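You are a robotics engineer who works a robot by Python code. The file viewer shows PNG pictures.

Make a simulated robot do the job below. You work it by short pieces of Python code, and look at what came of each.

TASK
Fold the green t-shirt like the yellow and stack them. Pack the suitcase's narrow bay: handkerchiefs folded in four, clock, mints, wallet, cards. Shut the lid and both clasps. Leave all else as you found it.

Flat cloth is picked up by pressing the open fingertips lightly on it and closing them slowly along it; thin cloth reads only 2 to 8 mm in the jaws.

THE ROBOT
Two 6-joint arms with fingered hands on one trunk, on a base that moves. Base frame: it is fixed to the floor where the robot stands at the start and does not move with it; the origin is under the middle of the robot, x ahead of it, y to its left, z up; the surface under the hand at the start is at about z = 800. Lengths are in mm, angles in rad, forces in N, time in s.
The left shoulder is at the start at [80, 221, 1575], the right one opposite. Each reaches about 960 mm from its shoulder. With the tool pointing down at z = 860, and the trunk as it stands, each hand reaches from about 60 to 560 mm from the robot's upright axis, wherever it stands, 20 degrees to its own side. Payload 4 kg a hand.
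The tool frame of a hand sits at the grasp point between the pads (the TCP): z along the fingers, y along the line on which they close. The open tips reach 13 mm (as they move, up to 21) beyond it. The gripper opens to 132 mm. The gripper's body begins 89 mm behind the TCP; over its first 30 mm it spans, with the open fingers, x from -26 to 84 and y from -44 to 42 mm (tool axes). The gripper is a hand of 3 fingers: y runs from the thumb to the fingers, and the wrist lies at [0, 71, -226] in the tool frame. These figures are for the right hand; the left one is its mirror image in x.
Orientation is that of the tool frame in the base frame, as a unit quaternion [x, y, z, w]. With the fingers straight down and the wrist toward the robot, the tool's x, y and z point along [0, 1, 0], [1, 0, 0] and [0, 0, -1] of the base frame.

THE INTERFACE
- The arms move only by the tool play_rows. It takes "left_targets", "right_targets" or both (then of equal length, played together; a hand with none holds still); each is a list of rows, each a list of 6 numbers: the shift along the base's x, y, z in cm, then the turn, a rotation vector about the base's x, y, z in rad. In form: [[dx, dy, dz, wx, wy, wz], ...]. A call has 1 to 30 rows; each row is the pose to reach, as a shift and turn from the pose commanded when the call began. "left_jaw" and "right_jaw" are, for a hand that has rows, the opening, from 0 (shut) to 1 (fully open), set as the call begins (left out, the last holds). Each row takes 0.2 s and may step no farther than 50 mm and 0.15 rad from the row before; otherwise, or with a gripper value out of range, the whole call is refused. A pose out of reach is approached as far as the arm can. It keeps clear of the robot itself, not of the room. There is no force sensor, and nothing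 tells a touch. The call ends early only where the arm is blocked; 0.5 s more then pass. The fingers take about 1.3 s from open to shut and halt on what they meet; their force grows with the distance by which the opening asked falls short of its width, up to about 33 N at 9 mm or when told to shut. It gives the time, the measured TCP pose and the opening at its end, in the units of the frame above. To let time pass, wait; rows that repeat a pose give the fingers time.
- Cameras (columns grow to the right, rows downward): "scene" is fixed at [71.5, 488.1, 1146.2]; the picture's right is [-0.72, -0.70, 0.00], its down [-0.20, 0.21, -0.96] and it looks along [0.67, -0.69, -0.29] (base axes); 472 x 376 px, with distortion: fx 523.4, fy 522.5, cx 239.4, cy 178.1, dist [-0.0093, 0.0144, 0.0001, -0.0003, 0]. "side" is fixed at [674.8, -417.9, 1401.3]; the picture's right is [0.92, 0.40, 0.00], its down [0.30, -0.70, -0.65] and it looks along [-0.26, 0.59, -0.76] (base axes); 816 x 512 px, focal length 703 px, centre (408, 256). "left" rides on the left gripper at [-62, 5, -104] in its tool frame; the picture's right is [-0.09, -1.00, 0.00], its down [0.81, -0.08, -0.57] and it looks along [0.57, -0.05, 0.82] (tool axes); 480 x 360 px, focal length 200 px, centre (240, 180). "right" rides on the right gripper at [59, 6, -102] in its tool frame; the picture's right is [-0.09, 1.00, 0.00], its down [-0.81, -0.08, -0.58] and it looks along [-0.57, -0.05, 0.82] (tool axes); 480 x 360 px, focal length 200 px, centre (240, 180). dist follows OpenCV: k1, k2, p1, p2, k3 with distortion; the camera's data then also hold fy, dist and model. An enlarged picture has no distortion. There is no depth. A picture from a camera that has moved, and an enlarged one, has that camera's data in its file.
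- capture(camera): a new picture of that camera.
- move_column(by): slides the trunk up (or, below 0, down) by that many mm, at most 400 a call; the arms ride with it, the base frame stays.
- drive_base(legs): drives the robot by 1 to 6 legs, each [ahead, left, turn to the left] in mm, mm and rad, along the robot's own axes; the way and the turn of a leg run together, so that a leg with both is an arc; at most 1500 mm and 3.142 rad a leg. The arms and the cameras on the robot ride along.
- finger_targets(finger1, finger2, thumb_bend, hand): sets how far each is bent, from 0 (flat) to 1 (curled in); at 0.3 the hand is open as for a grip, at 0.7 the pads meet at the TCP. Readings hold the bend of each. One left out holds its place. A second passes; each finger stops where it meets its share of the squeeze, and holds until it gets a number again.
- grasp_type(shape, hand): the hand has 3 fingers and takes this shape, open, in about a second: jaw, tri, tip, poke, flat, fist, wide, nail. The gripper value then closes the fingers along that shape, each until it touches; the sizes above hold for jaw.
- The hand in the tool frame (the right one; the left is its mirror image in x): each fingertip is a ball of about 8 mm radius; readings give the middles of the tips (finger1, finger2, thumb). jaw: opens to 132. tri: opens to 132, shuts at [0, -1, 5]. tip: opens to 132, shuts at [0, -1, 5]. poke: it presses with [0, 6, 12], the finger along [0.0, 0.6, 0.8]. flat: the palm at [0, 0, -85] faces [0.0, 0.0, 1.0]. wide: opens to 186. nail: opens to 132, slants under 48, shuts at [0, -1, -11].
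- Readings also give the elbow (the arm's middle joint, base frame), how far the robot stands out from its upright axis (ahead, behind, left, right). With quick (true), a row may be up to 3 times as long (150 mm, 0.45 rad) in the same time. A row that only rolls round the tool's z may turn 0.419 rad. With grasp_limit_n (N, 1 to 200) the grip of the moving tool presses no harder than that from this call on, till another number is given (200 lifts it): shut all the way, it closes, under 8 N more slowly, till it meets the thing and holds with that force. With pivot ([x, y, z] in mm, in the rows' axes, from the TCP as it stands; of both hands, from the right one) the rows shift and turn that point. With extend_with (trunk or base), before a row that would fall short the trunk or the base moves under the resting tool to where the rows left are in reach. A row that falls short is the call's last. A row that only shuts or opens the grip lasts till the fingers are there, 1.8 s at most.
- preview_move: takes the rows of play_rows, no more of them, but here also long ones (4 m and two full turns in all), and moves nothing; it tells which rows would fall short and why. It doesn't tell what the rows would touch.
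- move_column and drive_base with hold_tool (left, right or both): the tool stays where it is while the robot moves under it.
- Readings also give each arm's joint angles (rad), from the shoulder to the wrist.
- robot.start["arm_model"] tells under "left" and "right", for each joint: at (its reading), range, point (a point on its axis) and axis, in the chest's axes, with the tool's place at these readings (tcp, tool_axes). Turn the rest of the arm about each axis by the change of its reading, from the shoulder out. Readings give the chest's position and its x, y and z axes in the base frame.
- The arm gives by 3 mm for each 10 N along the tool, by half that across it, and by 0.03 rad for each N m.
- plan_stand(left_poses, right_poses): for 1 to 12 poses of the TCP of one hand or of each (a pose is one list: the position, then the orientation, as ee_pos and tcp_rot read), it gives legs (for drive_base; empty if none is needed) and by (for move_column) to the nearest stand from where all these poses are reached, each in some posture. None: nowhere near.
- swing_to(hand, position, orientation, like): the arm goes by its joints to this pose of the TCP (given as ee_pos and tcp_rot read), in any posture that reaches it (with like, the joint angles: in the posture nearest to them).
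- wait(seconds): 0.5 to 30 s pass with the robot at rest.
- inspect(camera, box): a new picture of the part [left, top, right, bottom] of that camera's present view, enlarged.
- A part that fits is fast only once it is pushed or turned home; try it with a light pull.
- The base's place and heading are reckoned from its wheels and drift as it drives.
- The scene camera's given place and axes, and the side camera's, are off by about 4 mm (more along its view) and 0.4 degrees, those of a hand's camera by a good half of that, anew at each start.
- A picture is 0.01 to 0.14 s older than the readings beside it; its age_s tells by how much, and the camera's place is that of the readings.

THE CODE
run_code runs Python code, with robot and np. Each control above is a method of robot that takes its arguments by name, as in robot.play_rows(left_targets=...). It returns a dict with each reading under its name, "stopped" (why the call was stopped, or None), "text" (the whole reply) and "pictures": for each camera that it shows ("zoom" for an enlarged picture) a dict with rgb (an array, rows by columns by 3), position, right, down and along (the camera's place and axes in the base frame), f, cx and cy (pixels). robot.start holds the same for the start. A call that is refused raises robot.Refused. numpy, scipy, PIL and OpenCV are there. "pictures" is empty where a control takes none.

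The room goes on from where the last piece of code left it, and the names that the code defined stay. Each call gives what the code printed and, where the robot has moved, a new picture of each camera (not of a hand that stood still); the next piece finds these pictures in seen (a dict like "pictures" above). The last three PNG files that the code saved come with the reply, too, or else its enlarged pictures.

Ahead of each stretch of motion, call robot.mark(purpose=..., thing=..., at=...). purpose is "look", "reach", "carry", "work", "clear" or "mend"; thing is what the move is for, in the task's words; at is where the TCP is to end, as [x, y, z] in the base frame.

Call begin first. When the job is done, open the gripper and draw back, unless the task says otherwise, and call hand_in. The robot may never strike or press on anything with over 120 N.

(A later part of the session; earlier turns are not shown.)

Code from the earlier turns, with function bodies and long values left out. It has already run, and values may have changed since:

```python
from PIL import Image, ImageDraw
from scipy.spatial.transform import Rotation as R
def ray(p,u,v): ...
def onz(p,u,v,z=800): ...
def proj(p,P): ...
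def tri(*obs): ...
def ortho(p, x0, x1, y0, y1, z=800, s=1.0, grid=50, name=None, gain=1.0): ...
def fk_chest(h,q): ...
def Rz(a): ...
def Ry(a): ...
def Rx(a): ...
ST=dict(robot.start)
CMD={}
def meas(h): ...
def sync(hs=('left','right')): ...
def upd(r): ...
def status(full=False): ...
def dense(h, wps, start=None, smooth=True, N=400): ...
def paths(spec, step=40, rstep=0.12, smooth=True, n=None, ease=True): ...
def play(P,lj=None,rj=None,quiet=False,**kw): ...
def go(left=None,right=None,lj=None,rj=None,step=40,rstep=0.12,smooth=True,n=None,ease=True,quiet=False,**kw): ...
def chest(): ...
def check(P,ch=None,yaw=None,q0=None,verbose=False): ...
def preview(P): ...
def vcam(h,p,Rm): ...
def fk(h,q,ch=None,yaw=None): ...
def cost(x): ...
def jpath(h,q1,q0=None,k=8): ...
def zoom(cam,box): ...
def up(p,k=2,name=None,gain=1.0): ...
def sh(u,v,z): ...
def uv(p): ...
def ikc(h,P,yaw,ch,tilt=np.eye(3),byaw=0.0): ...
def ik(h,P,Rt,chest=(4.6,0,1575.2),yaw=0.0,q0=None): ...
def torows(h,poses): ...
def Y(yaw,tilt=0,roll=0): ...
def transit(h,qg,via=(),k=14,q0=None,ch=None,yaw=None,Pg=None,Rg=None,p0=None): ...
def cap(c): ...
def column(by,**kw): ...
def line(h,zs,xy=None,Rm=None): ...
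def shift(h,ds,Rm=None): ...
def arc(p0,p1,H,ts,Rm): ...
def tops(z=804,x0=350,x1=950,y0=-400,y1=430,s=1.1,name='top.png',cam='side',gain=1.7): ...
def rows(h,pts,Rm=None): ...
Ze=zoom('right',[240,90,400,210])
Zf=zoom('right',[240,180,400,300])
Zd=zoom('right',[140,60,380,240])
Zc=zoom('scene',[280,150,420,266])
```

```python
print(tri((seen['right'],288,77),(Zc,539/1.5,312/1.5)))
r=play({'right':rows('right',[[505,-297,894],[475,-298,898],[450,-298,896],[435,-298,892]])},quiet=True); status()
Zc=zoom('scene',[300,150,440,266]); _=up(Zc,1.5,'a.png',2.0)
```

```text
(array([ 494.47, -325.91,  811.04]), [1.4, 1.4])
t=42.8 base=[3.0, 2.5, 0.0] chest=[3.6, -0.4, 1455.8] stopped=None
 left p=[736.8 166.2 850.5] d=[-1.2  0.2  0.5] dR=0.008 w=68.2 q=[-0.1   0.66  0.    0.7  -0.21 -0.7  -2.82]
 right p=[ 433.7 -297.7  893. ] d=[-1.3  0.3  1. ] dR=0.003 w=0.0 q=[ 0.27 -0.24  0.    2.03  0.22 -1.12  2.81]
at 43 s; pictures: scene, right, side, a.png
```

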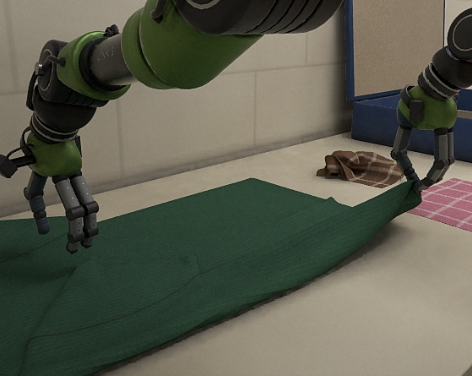

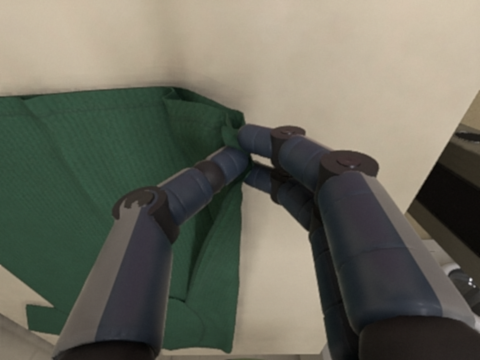

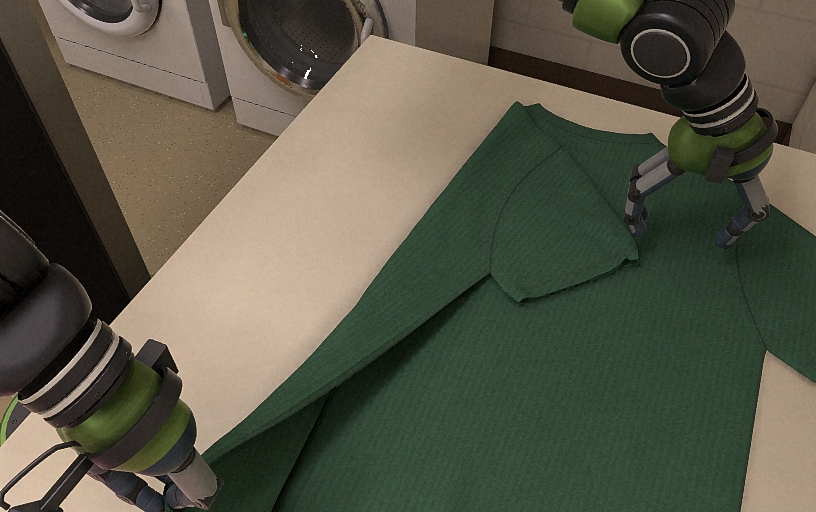

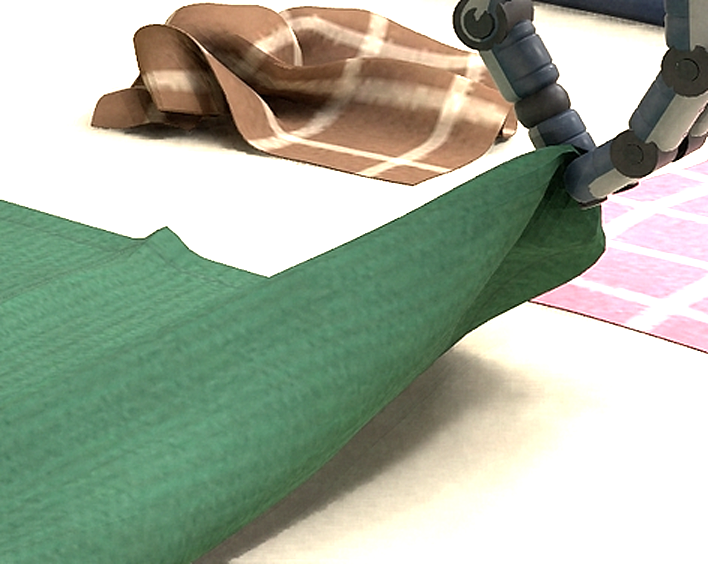

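```python
_=tops()
_=ortho(seen['right'],380,900,-400,100,z=803,s=1.5,grid=25,name='c.png',gain=1.5)
```

```text
at 43 s; pictures: top.png, c.png
```

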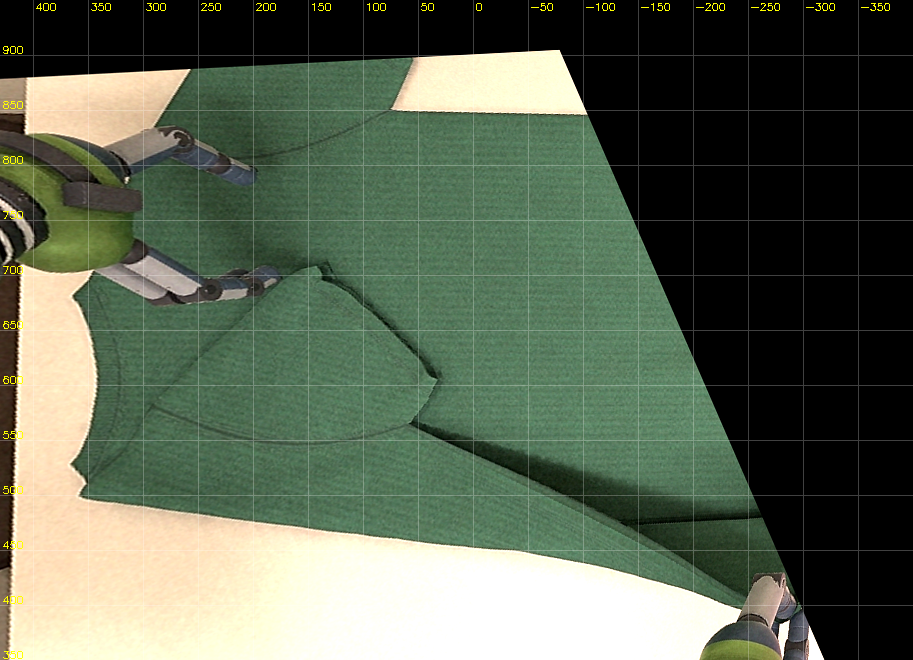

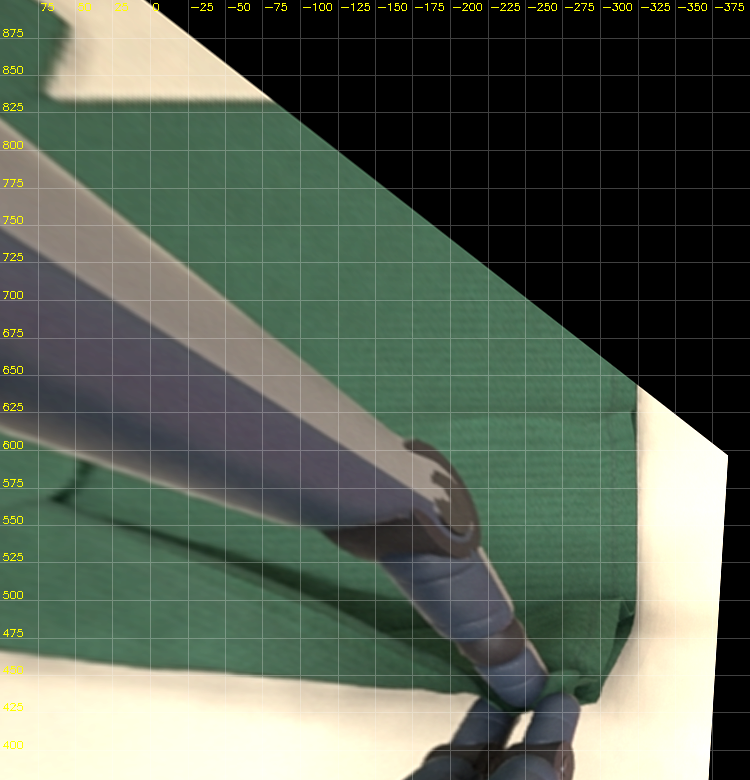

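```python
robot.mark(purpose='mend',thing='green t-shirt: hem end of the near fold',at=[500,-300,828])
r=play({'right':rows('right',[[425,-298,878],[422,-299,862],[435,-300,855],[455,-300,851],[478,-300,841],[494,-300,831],[499,-300,828]])},quiet=True); status()
Zc=zoom('scene',[300,160,440,276]); _=up(Zc,1.5,'a.png',2.0)
_=ortho(seen['right'],380,700,-400,-100,z=806,s=2,grid=25,name='c.png',gain=1.5)
```

```text
t=45.1 base=[3.0, 2.5, 0.0] chest=[3.8, -0.4, 1455.8] stopped=None
 left p=[736.8 166.1 850.6] d=[-1.2  0.1  0.6] dR=0.007 w=68.2 q=[-0.1   0.66  0.    0.71 -0.21 -0.7  -2.82]
 right p=[ 497.5 -300.1  829.1] d=[-1.5 -0.1  1.1] dR=0.005 w=0.0 q=[ 0.23 -0.07  0.    1.69  0.21 -0.94  2.81]
at 46 s; pictures: scene, right, side, a.png, c.png
```

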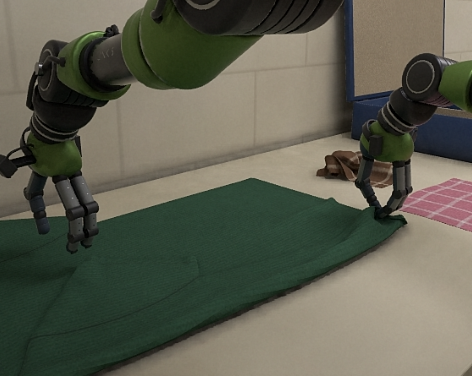

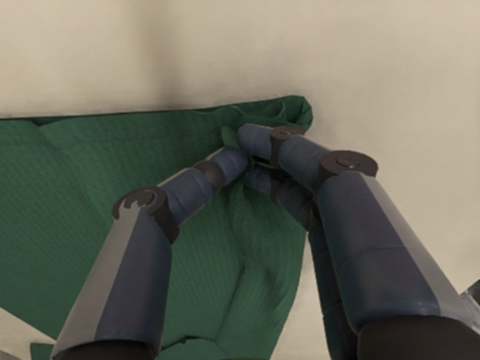

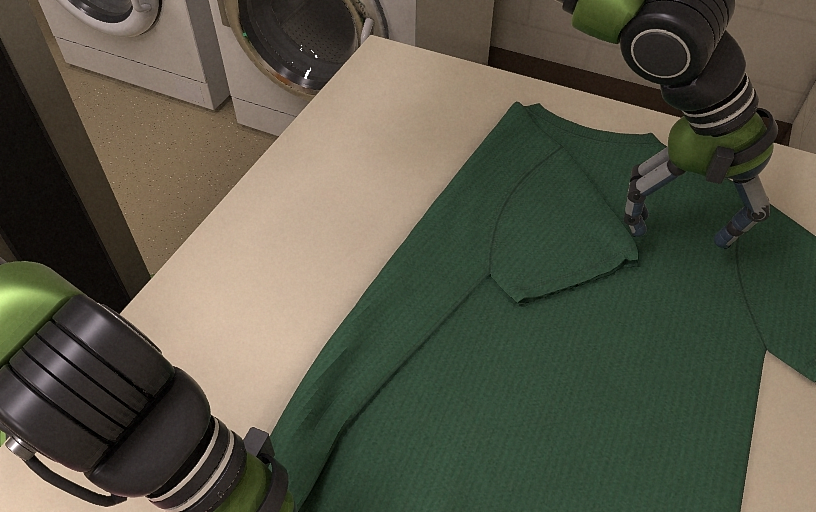

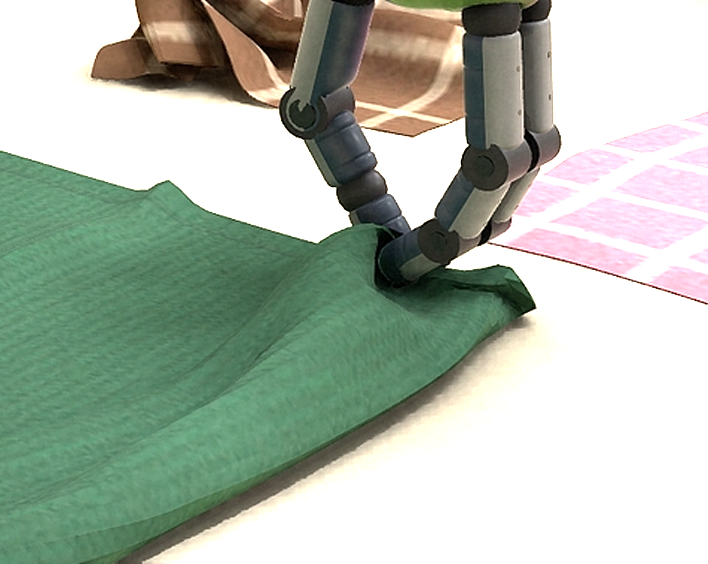

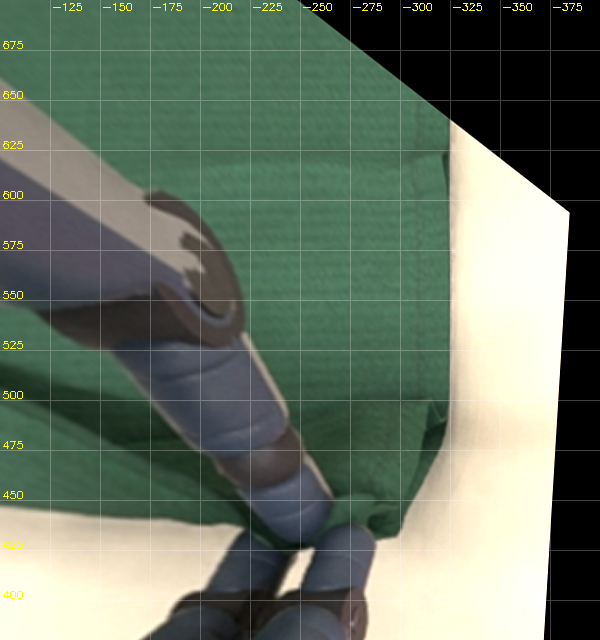

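```python
_=tops()
_=ortho(seen['right'],380,700,-400,-100,z=808,s=2,grid=25,name='c.png',gain=1.5)
Zd=zoom('right',[180,60,360,195]); _=up(Zd,1.5,'a.png',1.6)
```

```text
at 46 s; pictures: top.png, c.png, a.png
```

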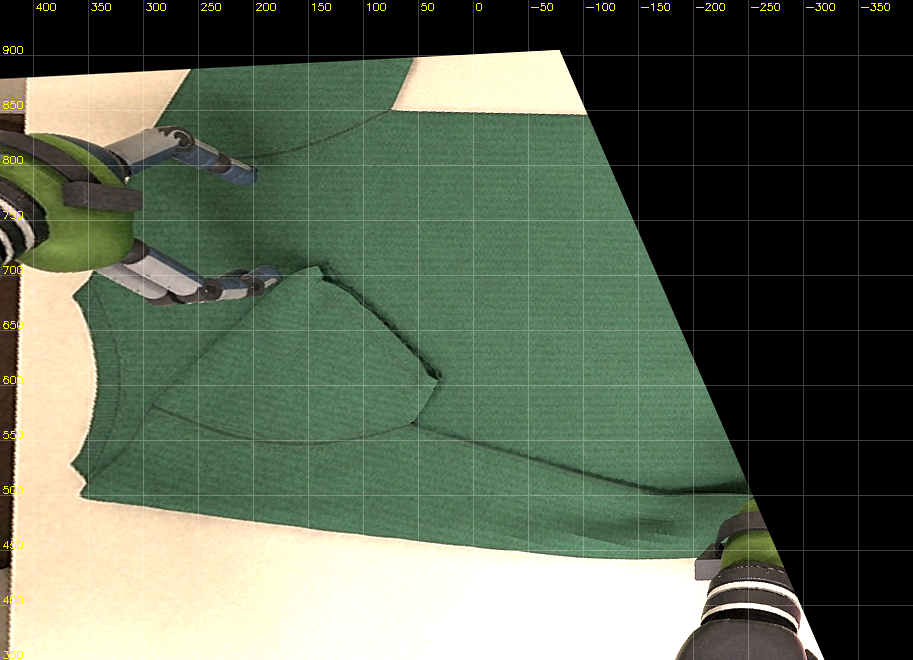

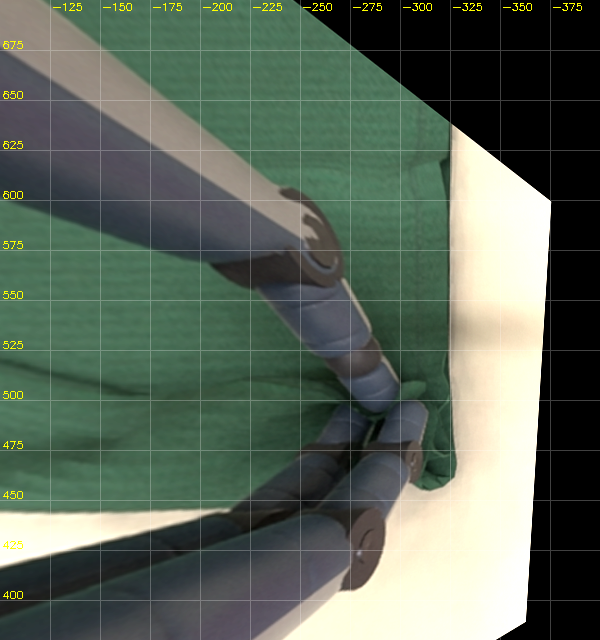

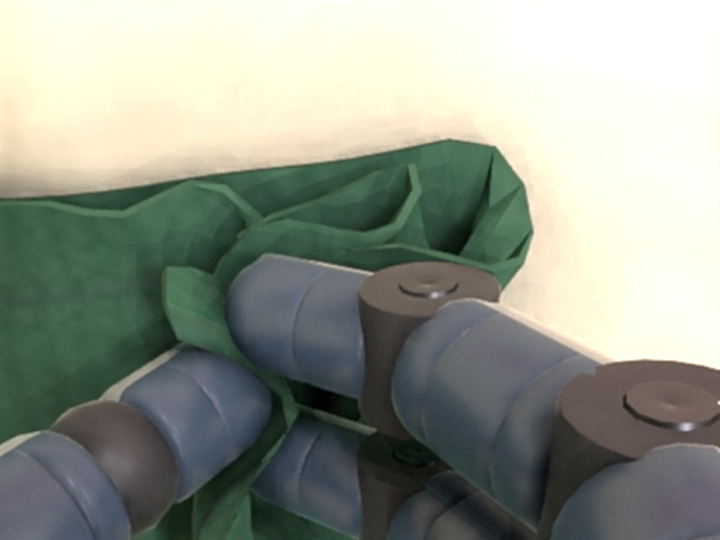

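```python
r=play({'right':rows('right',[[510,-302,831],[522,-304,831],[533,-305,828]])},quiet=True); status()
_=ortho(cap('right'),380,700,-400,-100,z=808,s=2,grid=25,name='c.png',gain=1.5)
Zc=zoom('scene',[300,160,440,276]); _=up(Zc,1.5,'a.png',2.0)
_=tops()
```

```text
t=47.4 base=[3.0, 2.5, 0.0] chest=[3.9, -0.4, 1455.8] stopped=None
 left p=[736.7 166.1 850.5] d=[-1.3  0.1  0.5] dR=0.007 w=68.2 q=[-0.1   0.66  0.    0.71 -0.21 -0.7  -2.82]
 right p=[ 531.3 -304.7  828.6] d=[-1.7  0.3  0.6] dR=0.003 w=0.0 q=[ 0.22  0.02  0.    1.59  0.2  -0.93  2.82]
at 47 s; pictures: scene, right, side, c.png, a.png, top.png
```

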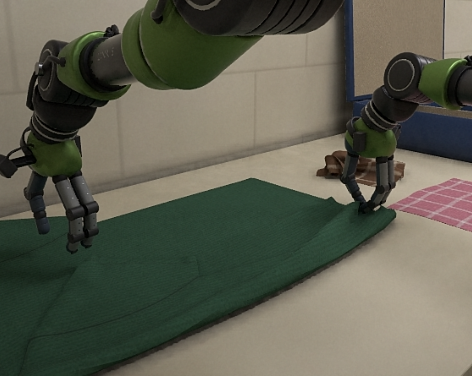

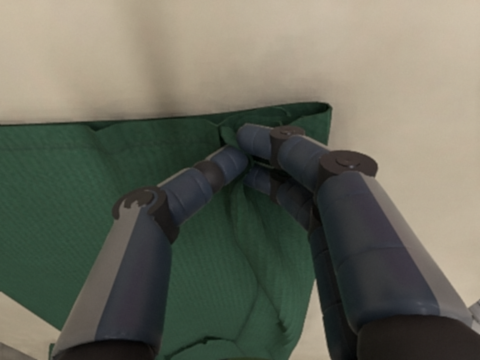

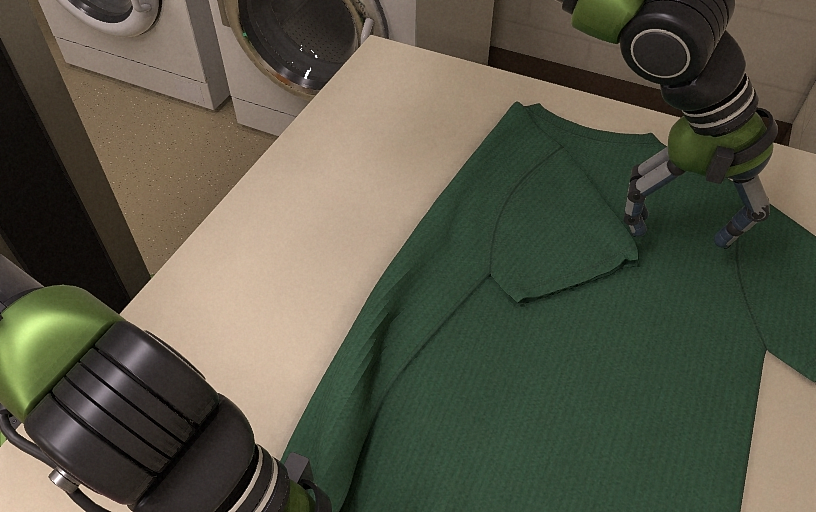

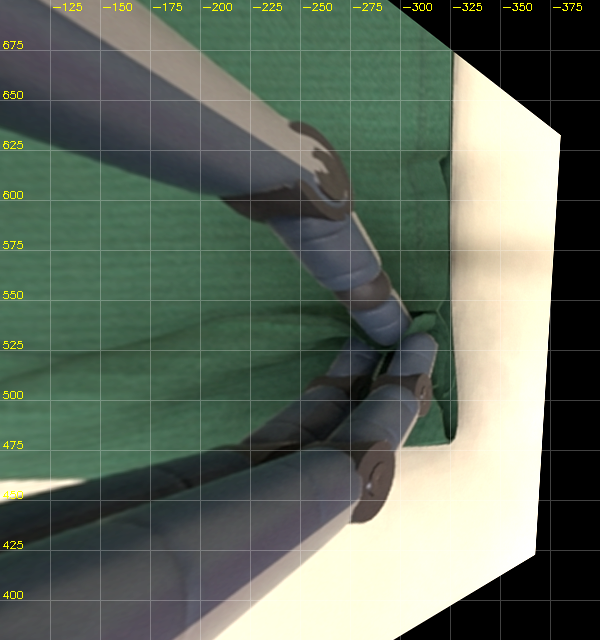

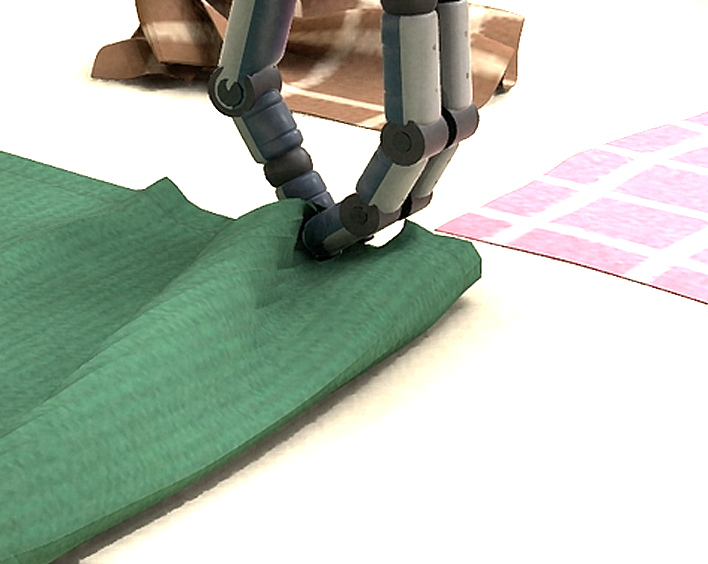

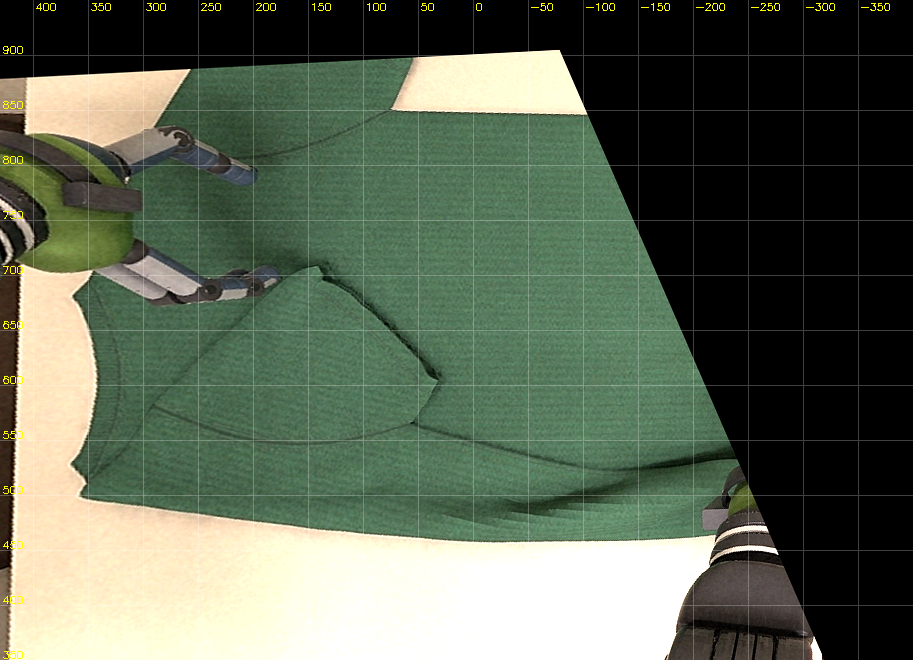

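```python
r=play({'right':rows('right',[[522,-303,835],[508,-301,835],[499,-300,829],[499,-300,826]])},quiet=True)
robot.mark(purpose='clear',thing='green t-shirt',at=[590,-305,885])
r=play({'right':rows('right',[[501,-300,827],[506,-300,832],[514,-300,846],[535,-302,868],[565,-304,882],[590,-305,885]])},rj=0.3,quiet=True); status()
_=ortho(cap('right'),400,900,-400,0,z=808,s=1.6,grid=25,name='c.png',gain=1.5)
Zc=zoom('scene',[280,160,420,276]); _=up(Zc,1.5,'a.png',2.0)
_=tops()
```

```text
t=50.5 base=[3.0, 2.5, 0.0] chest=[4.2, -0.5, 1455.8] stopped=None
 left p=[736.7 166.  850.7] d=[-1.3  0.   0.7] dR=0.005 w=68.2 q=[-0.1   0.66  0.    0.71 -0.21 -0.7  -2.82]
 right p=[ 588.5 -304.9  886. ] d=[-1.5  0.1  1. ] dR=0.005 w=40.2 q=[ 0.19  0.17  0.    1.58  0.16 -1.06  2.88]
at 50 s; pictures: scene, right, side, c.png, a.png, top.png
```

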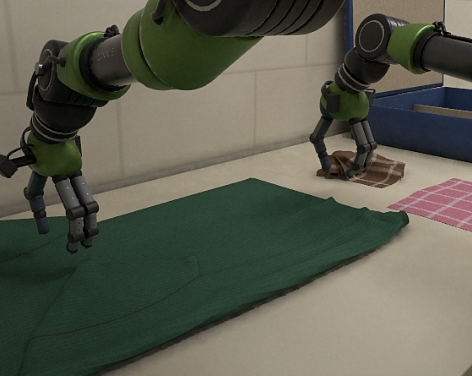

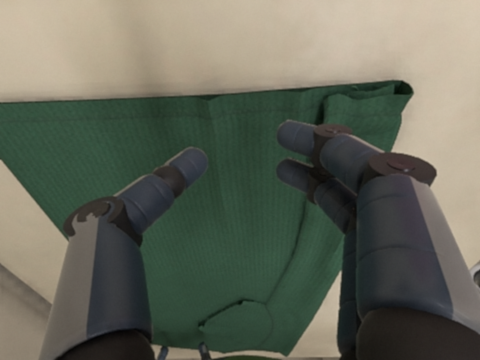

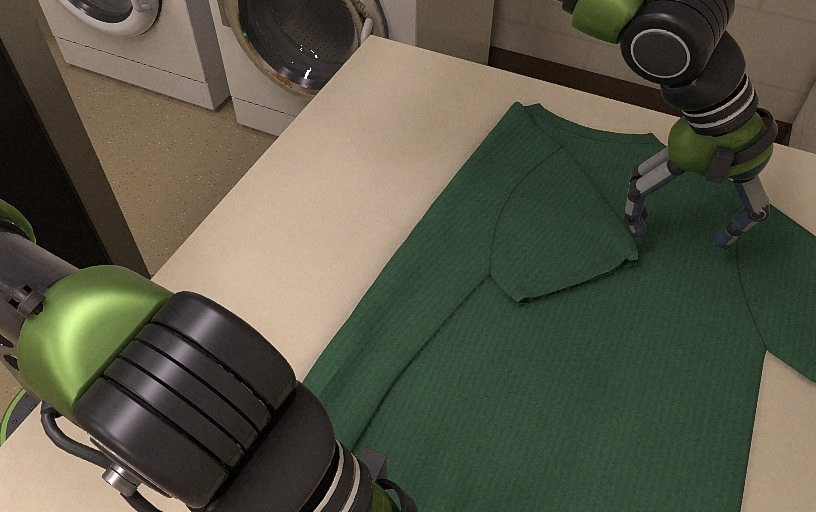

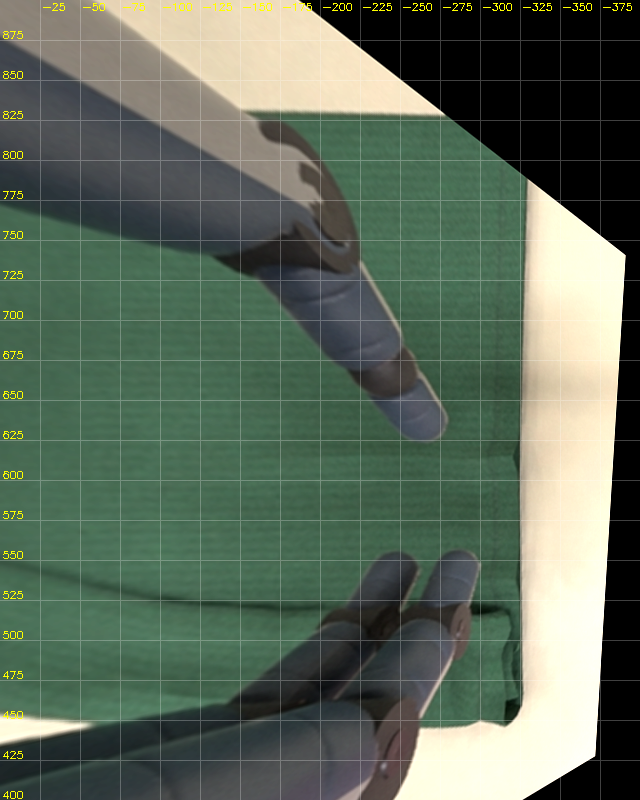

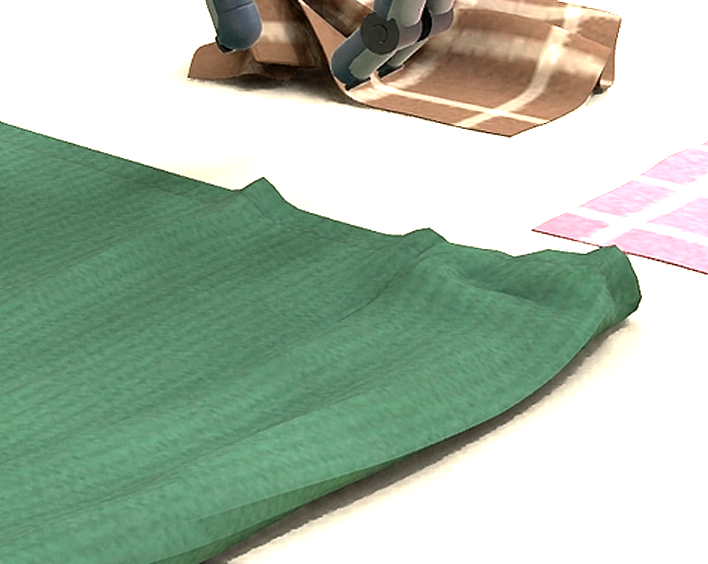

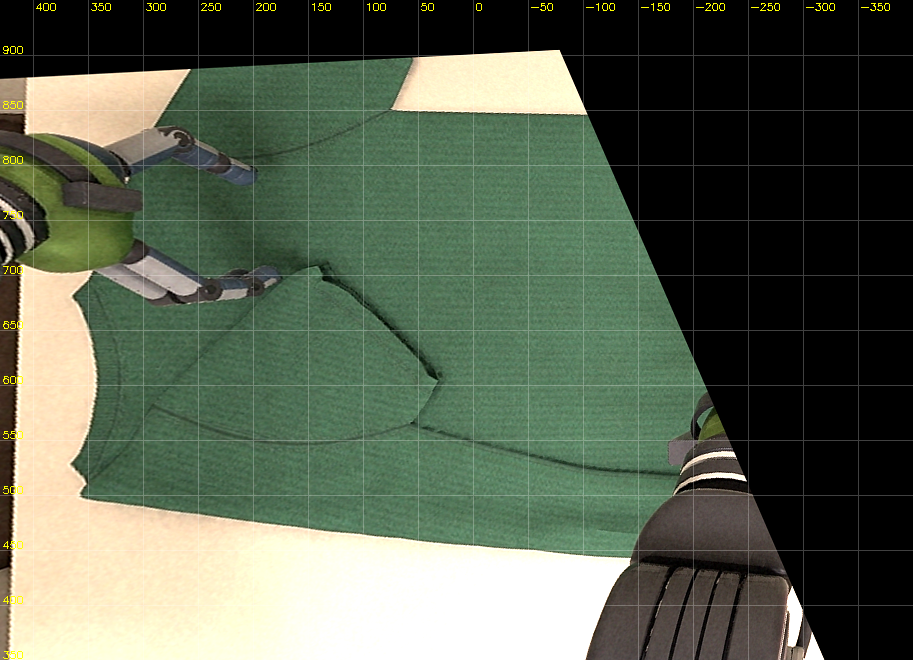

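```python
for h,yw,pts in [('left',-174,[[927,135,812],[750,142,945],[592,149,832]]),('right',-178,[[815,-312,812],[735,-309,870],[666,-306,828]])]:
    for p in pts: print(h,p,ik(h,p,Y(yw),(169,0,1400),0,ST[h+'_joint angles']))
def drive(legs,**kw):
    b0=np.array(ST['robot x, y, heading']); c0,y0=chest(); m0={h:meas(h) for h in CMD}
    r=upd(robot.drive_base(legs=legs,**kw))
    hold=kw.get('hold_tool')
    for h in CMD:
        if hold not in (h,'both'):
            p1,R1=meas(h); dR=R.from_euler('z',chest()[1]-y0).as_matrix()
            CMD[h]=(p1+dR@(CMD[h][0]-m0[h][0]),dR@CMD[h][1])
    status(); return r
robot.mark(purpose='reach',thing='green t-shirt, far sleeve and hem corner',at=[815,-312,850])
r=column(-55,hold_tool='both')
r=drive([[160,0,0]]); print(r['stopped'])
```

```text
left [927, 135, 812] (array([-0.15,  0.85,  0.  ,  0.4 , -0.3 , -0.59, -2.69]), 6.545624184010466e-13)
left [750, 142, 945] (array([-0.2 ,  0.23,  0.  ,  1.82, -0.19, -1.38, -2.87]), 5.556728320152015e-13)
left [592, 149, 832] (array([-0.28, -0.25,  0.  ,  2.01, -0.27, -1.12, -2.72]), 3.2142452232778616e-13)
right [815, -312, 812] (array([ 0.19,  0.35,  0.  ,  1.26,  0.18, -0.93,  2.87]), 6.01216537298213e-13)
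right [735, -309, 870] (array([ 0.21,  0.14,  0.  ,  1.72,  0.17, -1.18,  2.88]), 7.209950699065161e-13)
right [666, -306, 828] (array([ 0.25, -0.05,  0.  ,  1.82,  0.2 , -1.1 ,  2.83]), 1.057962202697885e-12)
t=52.2 base=[3.0, 2.5, 0.0] chest=[4.2, -0.5, 1400.6] stopped=None
 left p=[736.7 166.  850.9] d=[-1.3  0.   0.9] dR=0.005 w=68.2 q=[-0.1   0.61  0.    0.97 -0.17 -0.9  -2.87]
 right p=[ 589.1 -304.9  885.8] d=[-0.9  0.1  0.8] dR=0.003 w=40.2 q=[ 0.19  0.19  0.    1.71  0.15 -1.21  2.91]
t=54.0 base=[158.3, -1.1, 0.0] chest=[159.9, -1.6, 1400.6] stopped=None
 left p=[893.6 162.2 852.7] d=[-1.3  0.   0.9] dR=0.005 w=68.2 q=[-0.1   0.61  0.    0.97 -0.17 -0.9  -2.87]
 right p=[ 743.8 -308.2  887.1] d=[-0.9  0.1  0.8] dR=0.005 w=40.2 q=[ 0.19  0.18  0.    1.71  0.15 -1.21  2.91]
None
at 54 s; pictures: scene, right, left, side
```

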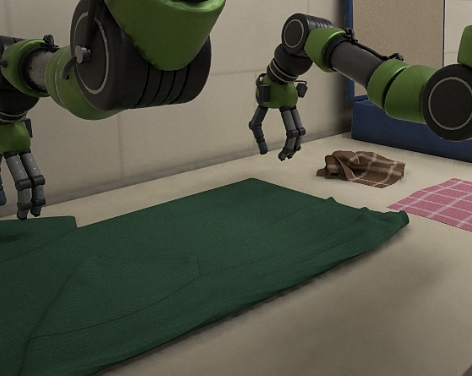

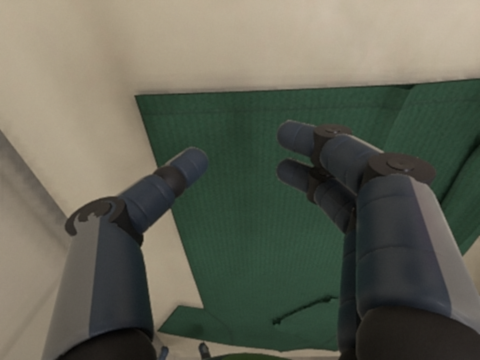

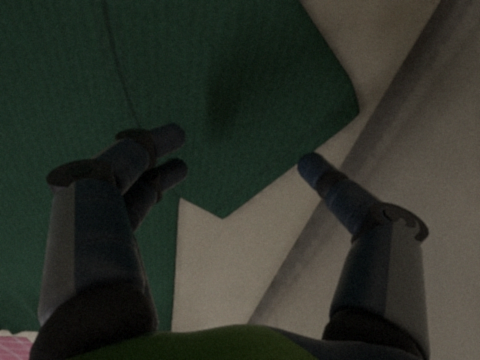

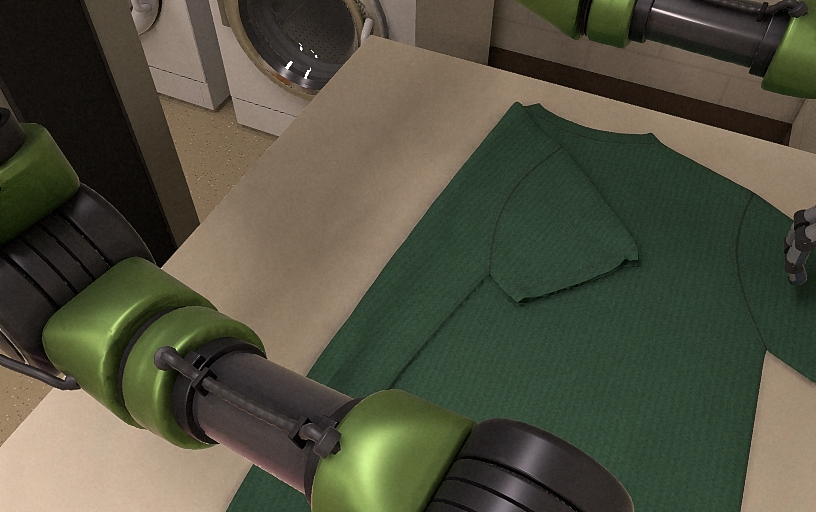

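```python
np.set_printoptions(precision=1)
l=seen['left']; rr=seen['right']
print('tip',onz(l,360,110,802),'low',onz(l,221,219,802),'armpit',onz(l,180,198,802),'side armpit',onz(seen['side'],765.5,349,802))
print('wall',onz(l,445,0,800),onz(l,250,320,800))
print('hem',onz(rr,135,95,802),onz(rr,203,307,802),onz(rr,478,78,802), 'scene',onz(seen['scene'],251,177.5,802))
a=ortho(l,750,1050,0,350,z=802,s=2,grid=25,name='a.png',gain=2.2)
for p in [[927,135,812],[920,130,812],[915,125,812]]: print(ik('left',p,Y(-174),chest()[0],0,ST['left_joint angles']))
np.set_printoptions(precision=2)
```

```text
tip [977.4 198.1 802. ] low [891.3  62.2 802. ] armpit [846.8  83.7 802. ] side armpit [850.9  77.  802. ]
wall [993.6 264.5 800. ] [ 982.4 -195.1  800. ]
hem [ 833.5 -330.5  802. ] [843.4  68.7 802. ] [ 548.7 -325.2  802. ] scene [ 844.6 -342.7  802. ]
(array([-0.1,  0.9,  0. ,  0.3, -0.3, -0.5, -2.7]), 4.178147337477799)
(array([-0.2,  0.9,  0. ,  0.3, -0.3, -0.5, -2.7]), 0.019532520107226628)
(array([-0.2,  0.8,  0. ,  0.4, -0.3, -0.6, -2.7]), 1.869949767426428e-13)
at 54 s; pictures: a.png
```

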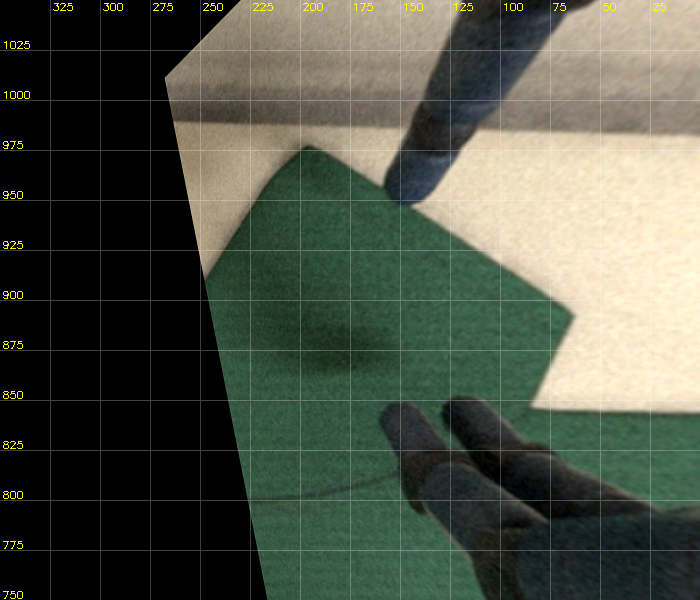

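```python
robot.mark(purpose='reach',thing='green t-shirt, far sleeve and hem corner',at=[810,-311,812])
P={'left':rows('left',[[899,152,850],[907,141,843],[912,135,832],[913,135,821],[913,135,815],[913,135,812.5]]),
   'right':rows('right',[[765,-309,878],[792,-310,858],[808,-311,838],[810,-311,822],[810,-311,815],[810,-311,812.5]])}
check(P)
r=play(P,lj=0.24,rj=0.24,quiet=True); status(True)
```

```text
left rows 6 max err 0.0 max dq 0.11 q end [-0.15  0.79  0.    0.52 -0.27 -0.64 -2.73]
right rows 6 max err 0.0 max dq 0.15 q end [ 0.17  0.36  0.    1.24  0.17 -0.92  2.88]
t=55.9 base=[158.5, -1.1, 0.0] chest=[160.9, -1.5, 1400.7] stopped=None
 left p=[915.2 134.6 815.2] d=[ 2.2 -0.4  2.7] dR=0.003 w=31.8 q=[-0.15  0.76  0.    0.59 -0.26 -0.68 -2.74]
   tips=[[-12.3, 23.4, 4.9], [11.5, 22.9, 4.7], [0.7, -24.0, 2.8]] bend=[0.61, 0.61, 0.6]
 right p=[ 811.5 -310.9  816. ] d=[1.5 0.1 3.5] dR=0.004 w=32.5 q=[ 0.17  0.36  0.    1.27  0.16 -0.94  2.88]
   tips=[[13.0, 23.9, 4.1], [-12.2, 23.6, 5.4], [-0.2, -24.2, 3.7]] bend=[0.61, 0.61, 0.6]
at 56 s; pictures: scene, right, left, side
```

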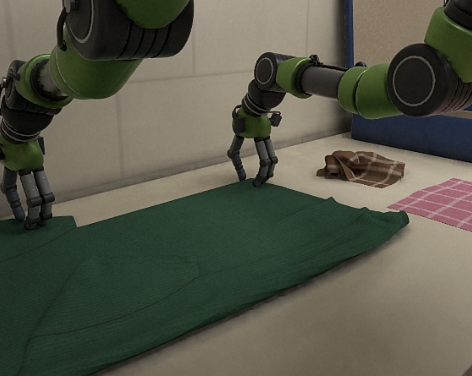

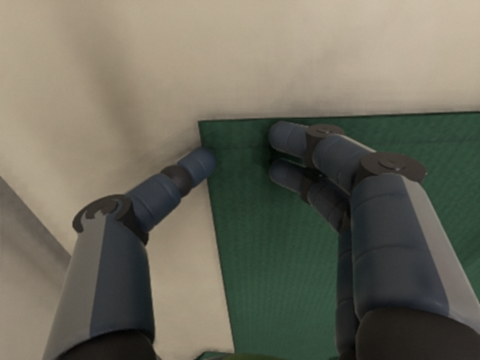

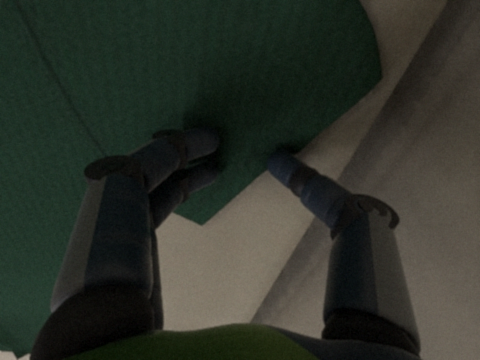

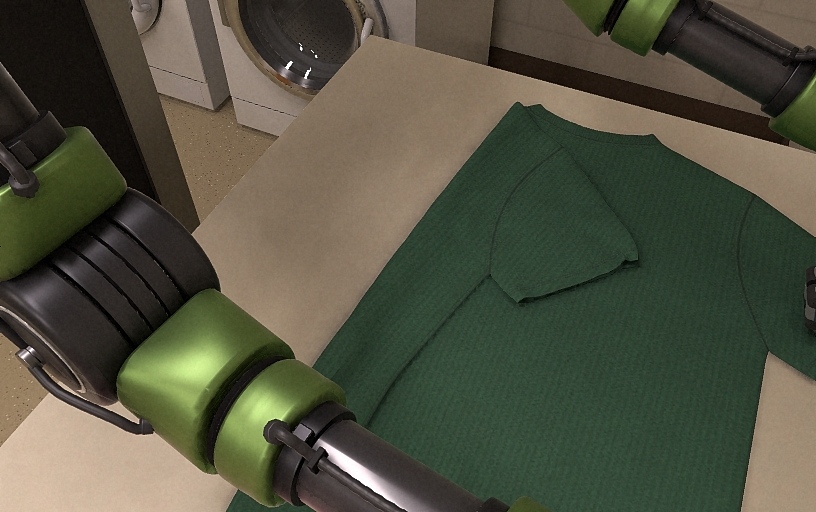

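```python
robot.mark(purpose='work',thing='green t-shirt: fold the far side in',at=[666,-305,830])
ds=[[-4,0,0],[-8,0,0],[-12,0,0],[-13,0,0],[-13,0,0]]
r=play({'left':shift('left',ds),'right':shift('right',ds)},lj=0,rj=0,grasp_limit_n=7,quiet=True); status(True)
B1={c:cap(c) for c in('left','right')}
Image.fromarray(np.hstack([up(B1['left'],1,None,2),up(B1['right'],1)])).save('c.png')
A0={'left':np.array([901,135,815.]),'right':np.array([798,-311,815.])}
A1={'left':np.array([580,149,834.]),'right':np.array([664,-306,828.])}
HH={'left':126,'right':48}
ts=np.linspace(0,0.5,8)[1:4]
P={h:[CMD[h]]+arc(A0[h],A1[h],HH[h],ts,CMD[h][1]) for h in A0}
r=play(P,lj=0,rj=0,grasp_limit_n=200,quiet=True); status(True)
```

```text
t=57.8 base=[158.6, -1.1, 0.0] chest=[160.7, -1.4, 1400.7] stopped=None
 left p=[902.5 134.8 815.8] d=[ 2.5 -0.2  3.3] dR=0.004 w=0.0 q=[-0.15  0.68  0.    0.73 -0.24 -0.74 -2.76]
   tips=[[-12.5, 7.3, 6.0], [12.3, 7.2, 6.1], [0.5, -6.4, 4.4]] bend=[0.7, 0.7, 0.7]
 right p=[ 799.5 -311.2  816.3] d=[ 2.5 -0.2  3.8] dR=0.005 w=0.0 q=[ 0.18  0.32  0.    1.32  0.16 -0.96  2.88]
   tips=[[11.4, 7.4, 4.5], [-12.2, 6.9, 5.1], [0.1, -8.8, 5.4]] bend=[0.7, 0.7, 0.7]
t=59.5 base=[158.6, -1.1, 0.0] chest=[163.5, -1.7, 1400.5] stopped=None
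 left p=[850.  137.  895.3] d=[ 0.9 -0.3 -1.3] dR=0.007 w=0.0 q=[-0.16  0.47  0.    1.33 -0.19 -1.13 -2.85]
   tips=[[-11.3, 3.0, 5.1], [12.2, 3.9, 5.1], [0.3, -5.1, 3.0]] bend=[0.72, 0.71, 0.7]
 right p=[ 777.8 -310.1  846.2] d=[ 1.5  0.1 -0.8] dR=0.003 w=0.0 q=[ 0.18  0.26  0.    1.5   0.16 -1.08  2.9 ]
   tips=[[12.0, 6.7, 4.4], [-11.9, 4.6, 4.2], [0.2, -4.1, 2.7]] bend=[0.71, 0.71, 0.7]
at 60 s; pictures: scene, right, left, side, c.png
```

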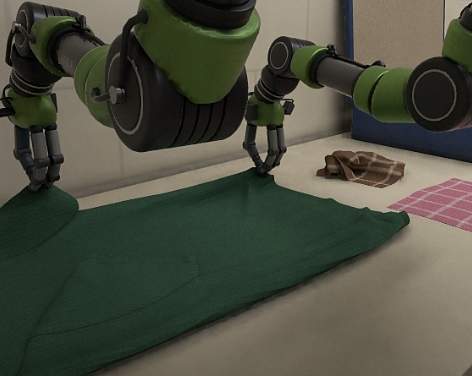

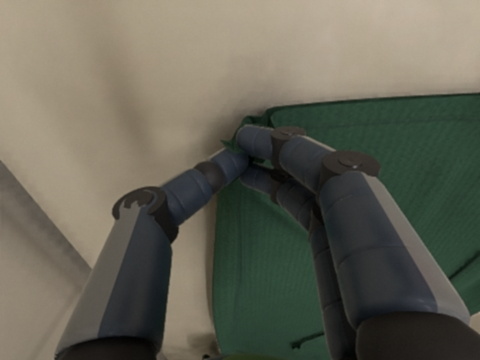

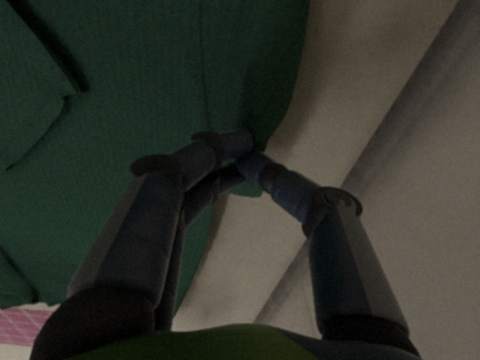

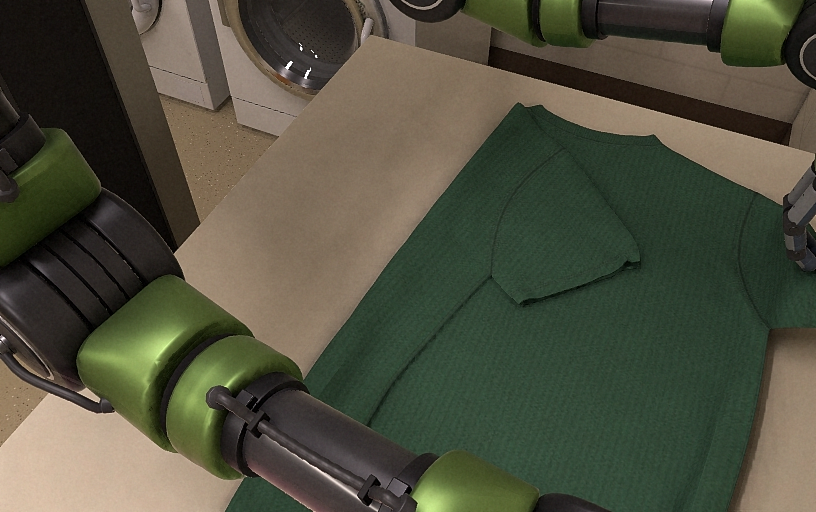

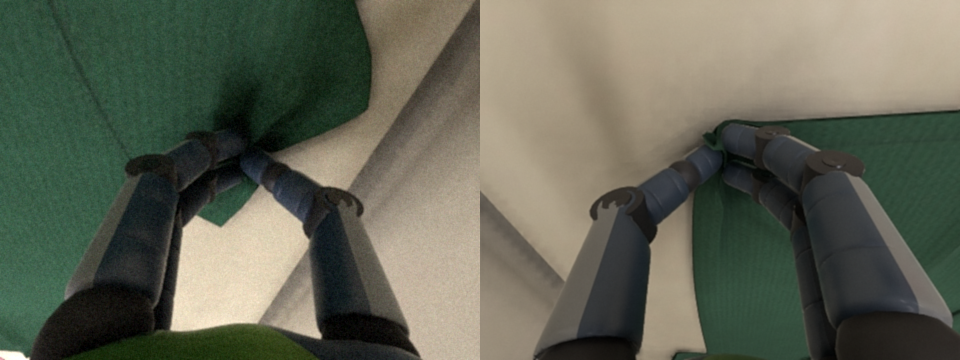

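```python
ts=np.linspace(0,1,15)[4:14]
P={h:arc(A0[h],A1[h],HH[h],ts,CMD[h][1]) for h in A0}; check(P)
r=play(P)
_=tops()
_=ortho(cap('right'),420,900,-400,0,z=808,s=1.6,grid=25,name='c.png',gain=1.5)
```

```text
left rows 10 max err 0.0 max dq 0.14 q end [-0.26 -0.22  0.    2.08 -0.25 -1.2  -2.76]
right rows 10 max err 0.0 max dq 0.06 q end [ 0.23 -0.03  0.    1.82  0.19 -1.12  2.85]
t=63.2 base=[158.6, -1.1, 0.0] chest=[161.1, -1.5, 1400.5] stopped=None
 left p=[594.7 148.4 860.7] d=[ 1.2 -0.  -0.5] dR=0.007 w=0.0 q=[-0.26 -0.22  0.    2.08 -0.25 -1.21 -2.76]
 right p=[ 671.1 -306.3  837.6] d=[ 1.5 -0.1 -0.5] dR=0.003 w=0.0 q=[ 0.23 -0.02  0.    1.82  0.18 -1.12  2.86]
at 63 s; pictures: scene, right, left, side, top.png, c.png
```

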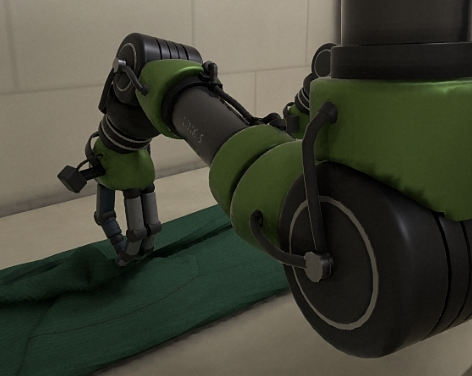

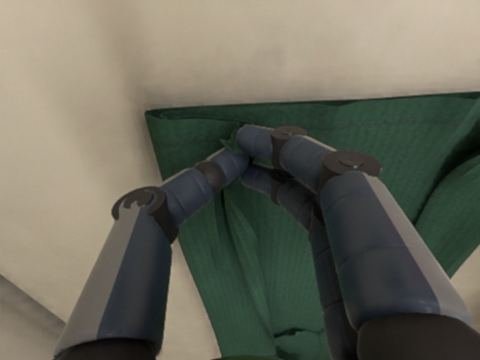

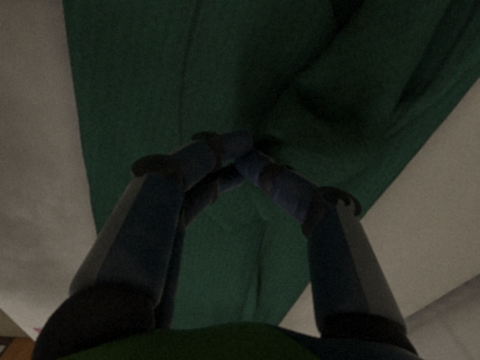

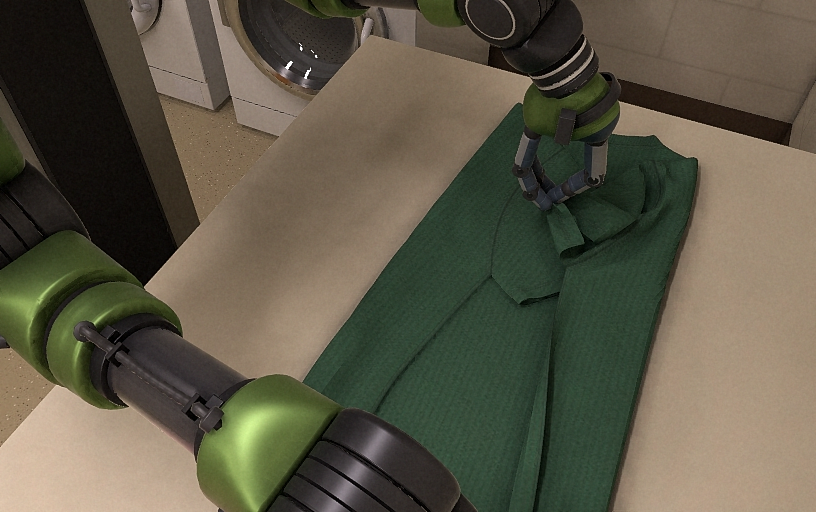

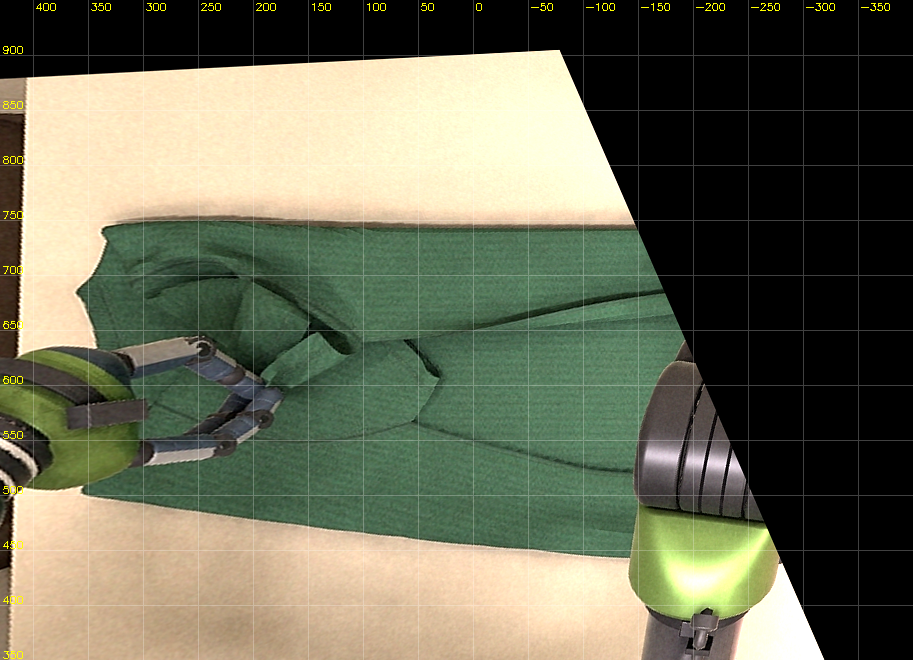

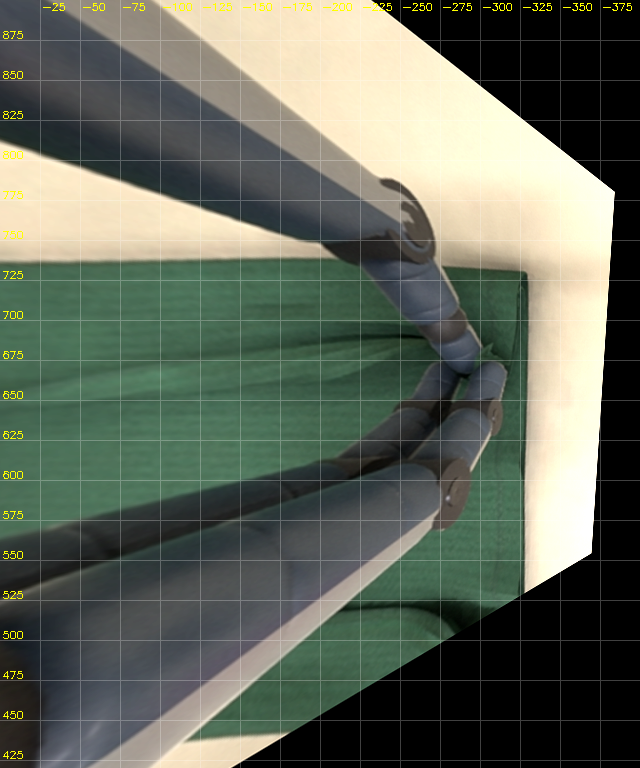

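```python
P={'left':rows('left',[[583,150,850],[574,151,840],[569,152,835]]),'right':rows('right',[[658,-306,836],[646,-305,831],[639,-305,828]])}
r=play(P)
_=tops()
_=ortho(cap('right'),420,900,-400,0,z=808,s=1.6,grid=25,name='c.png',gain=1.5)
Zb=zoom('side',[490,120,730,290]); _=up(Zb,1,'b.png',2)
```

```text
t=64.5 base=[158.6, -1.1, 0.0] chest=[160.9, -1.4, 1400.5] stopped=None
 left p=[569.9 152.4 834. ] d=[ 0.9  0.4 -1. ] dR=0.007 w=0.0 q=[-0.27 -0.3   0.    2.06 -0.26 -1.12 -2.73]
 right p=[ 641.1 -304.4  827.6] d=[ 2.1  0.6 -0.4] dR=0.003 w=0.0 q=[ 0.24 -0.1   0.    1.87  0.2  -1.1   2.83]
at 65 s; pictures: scene, right, left, side, top.png, c.png, b.png
```

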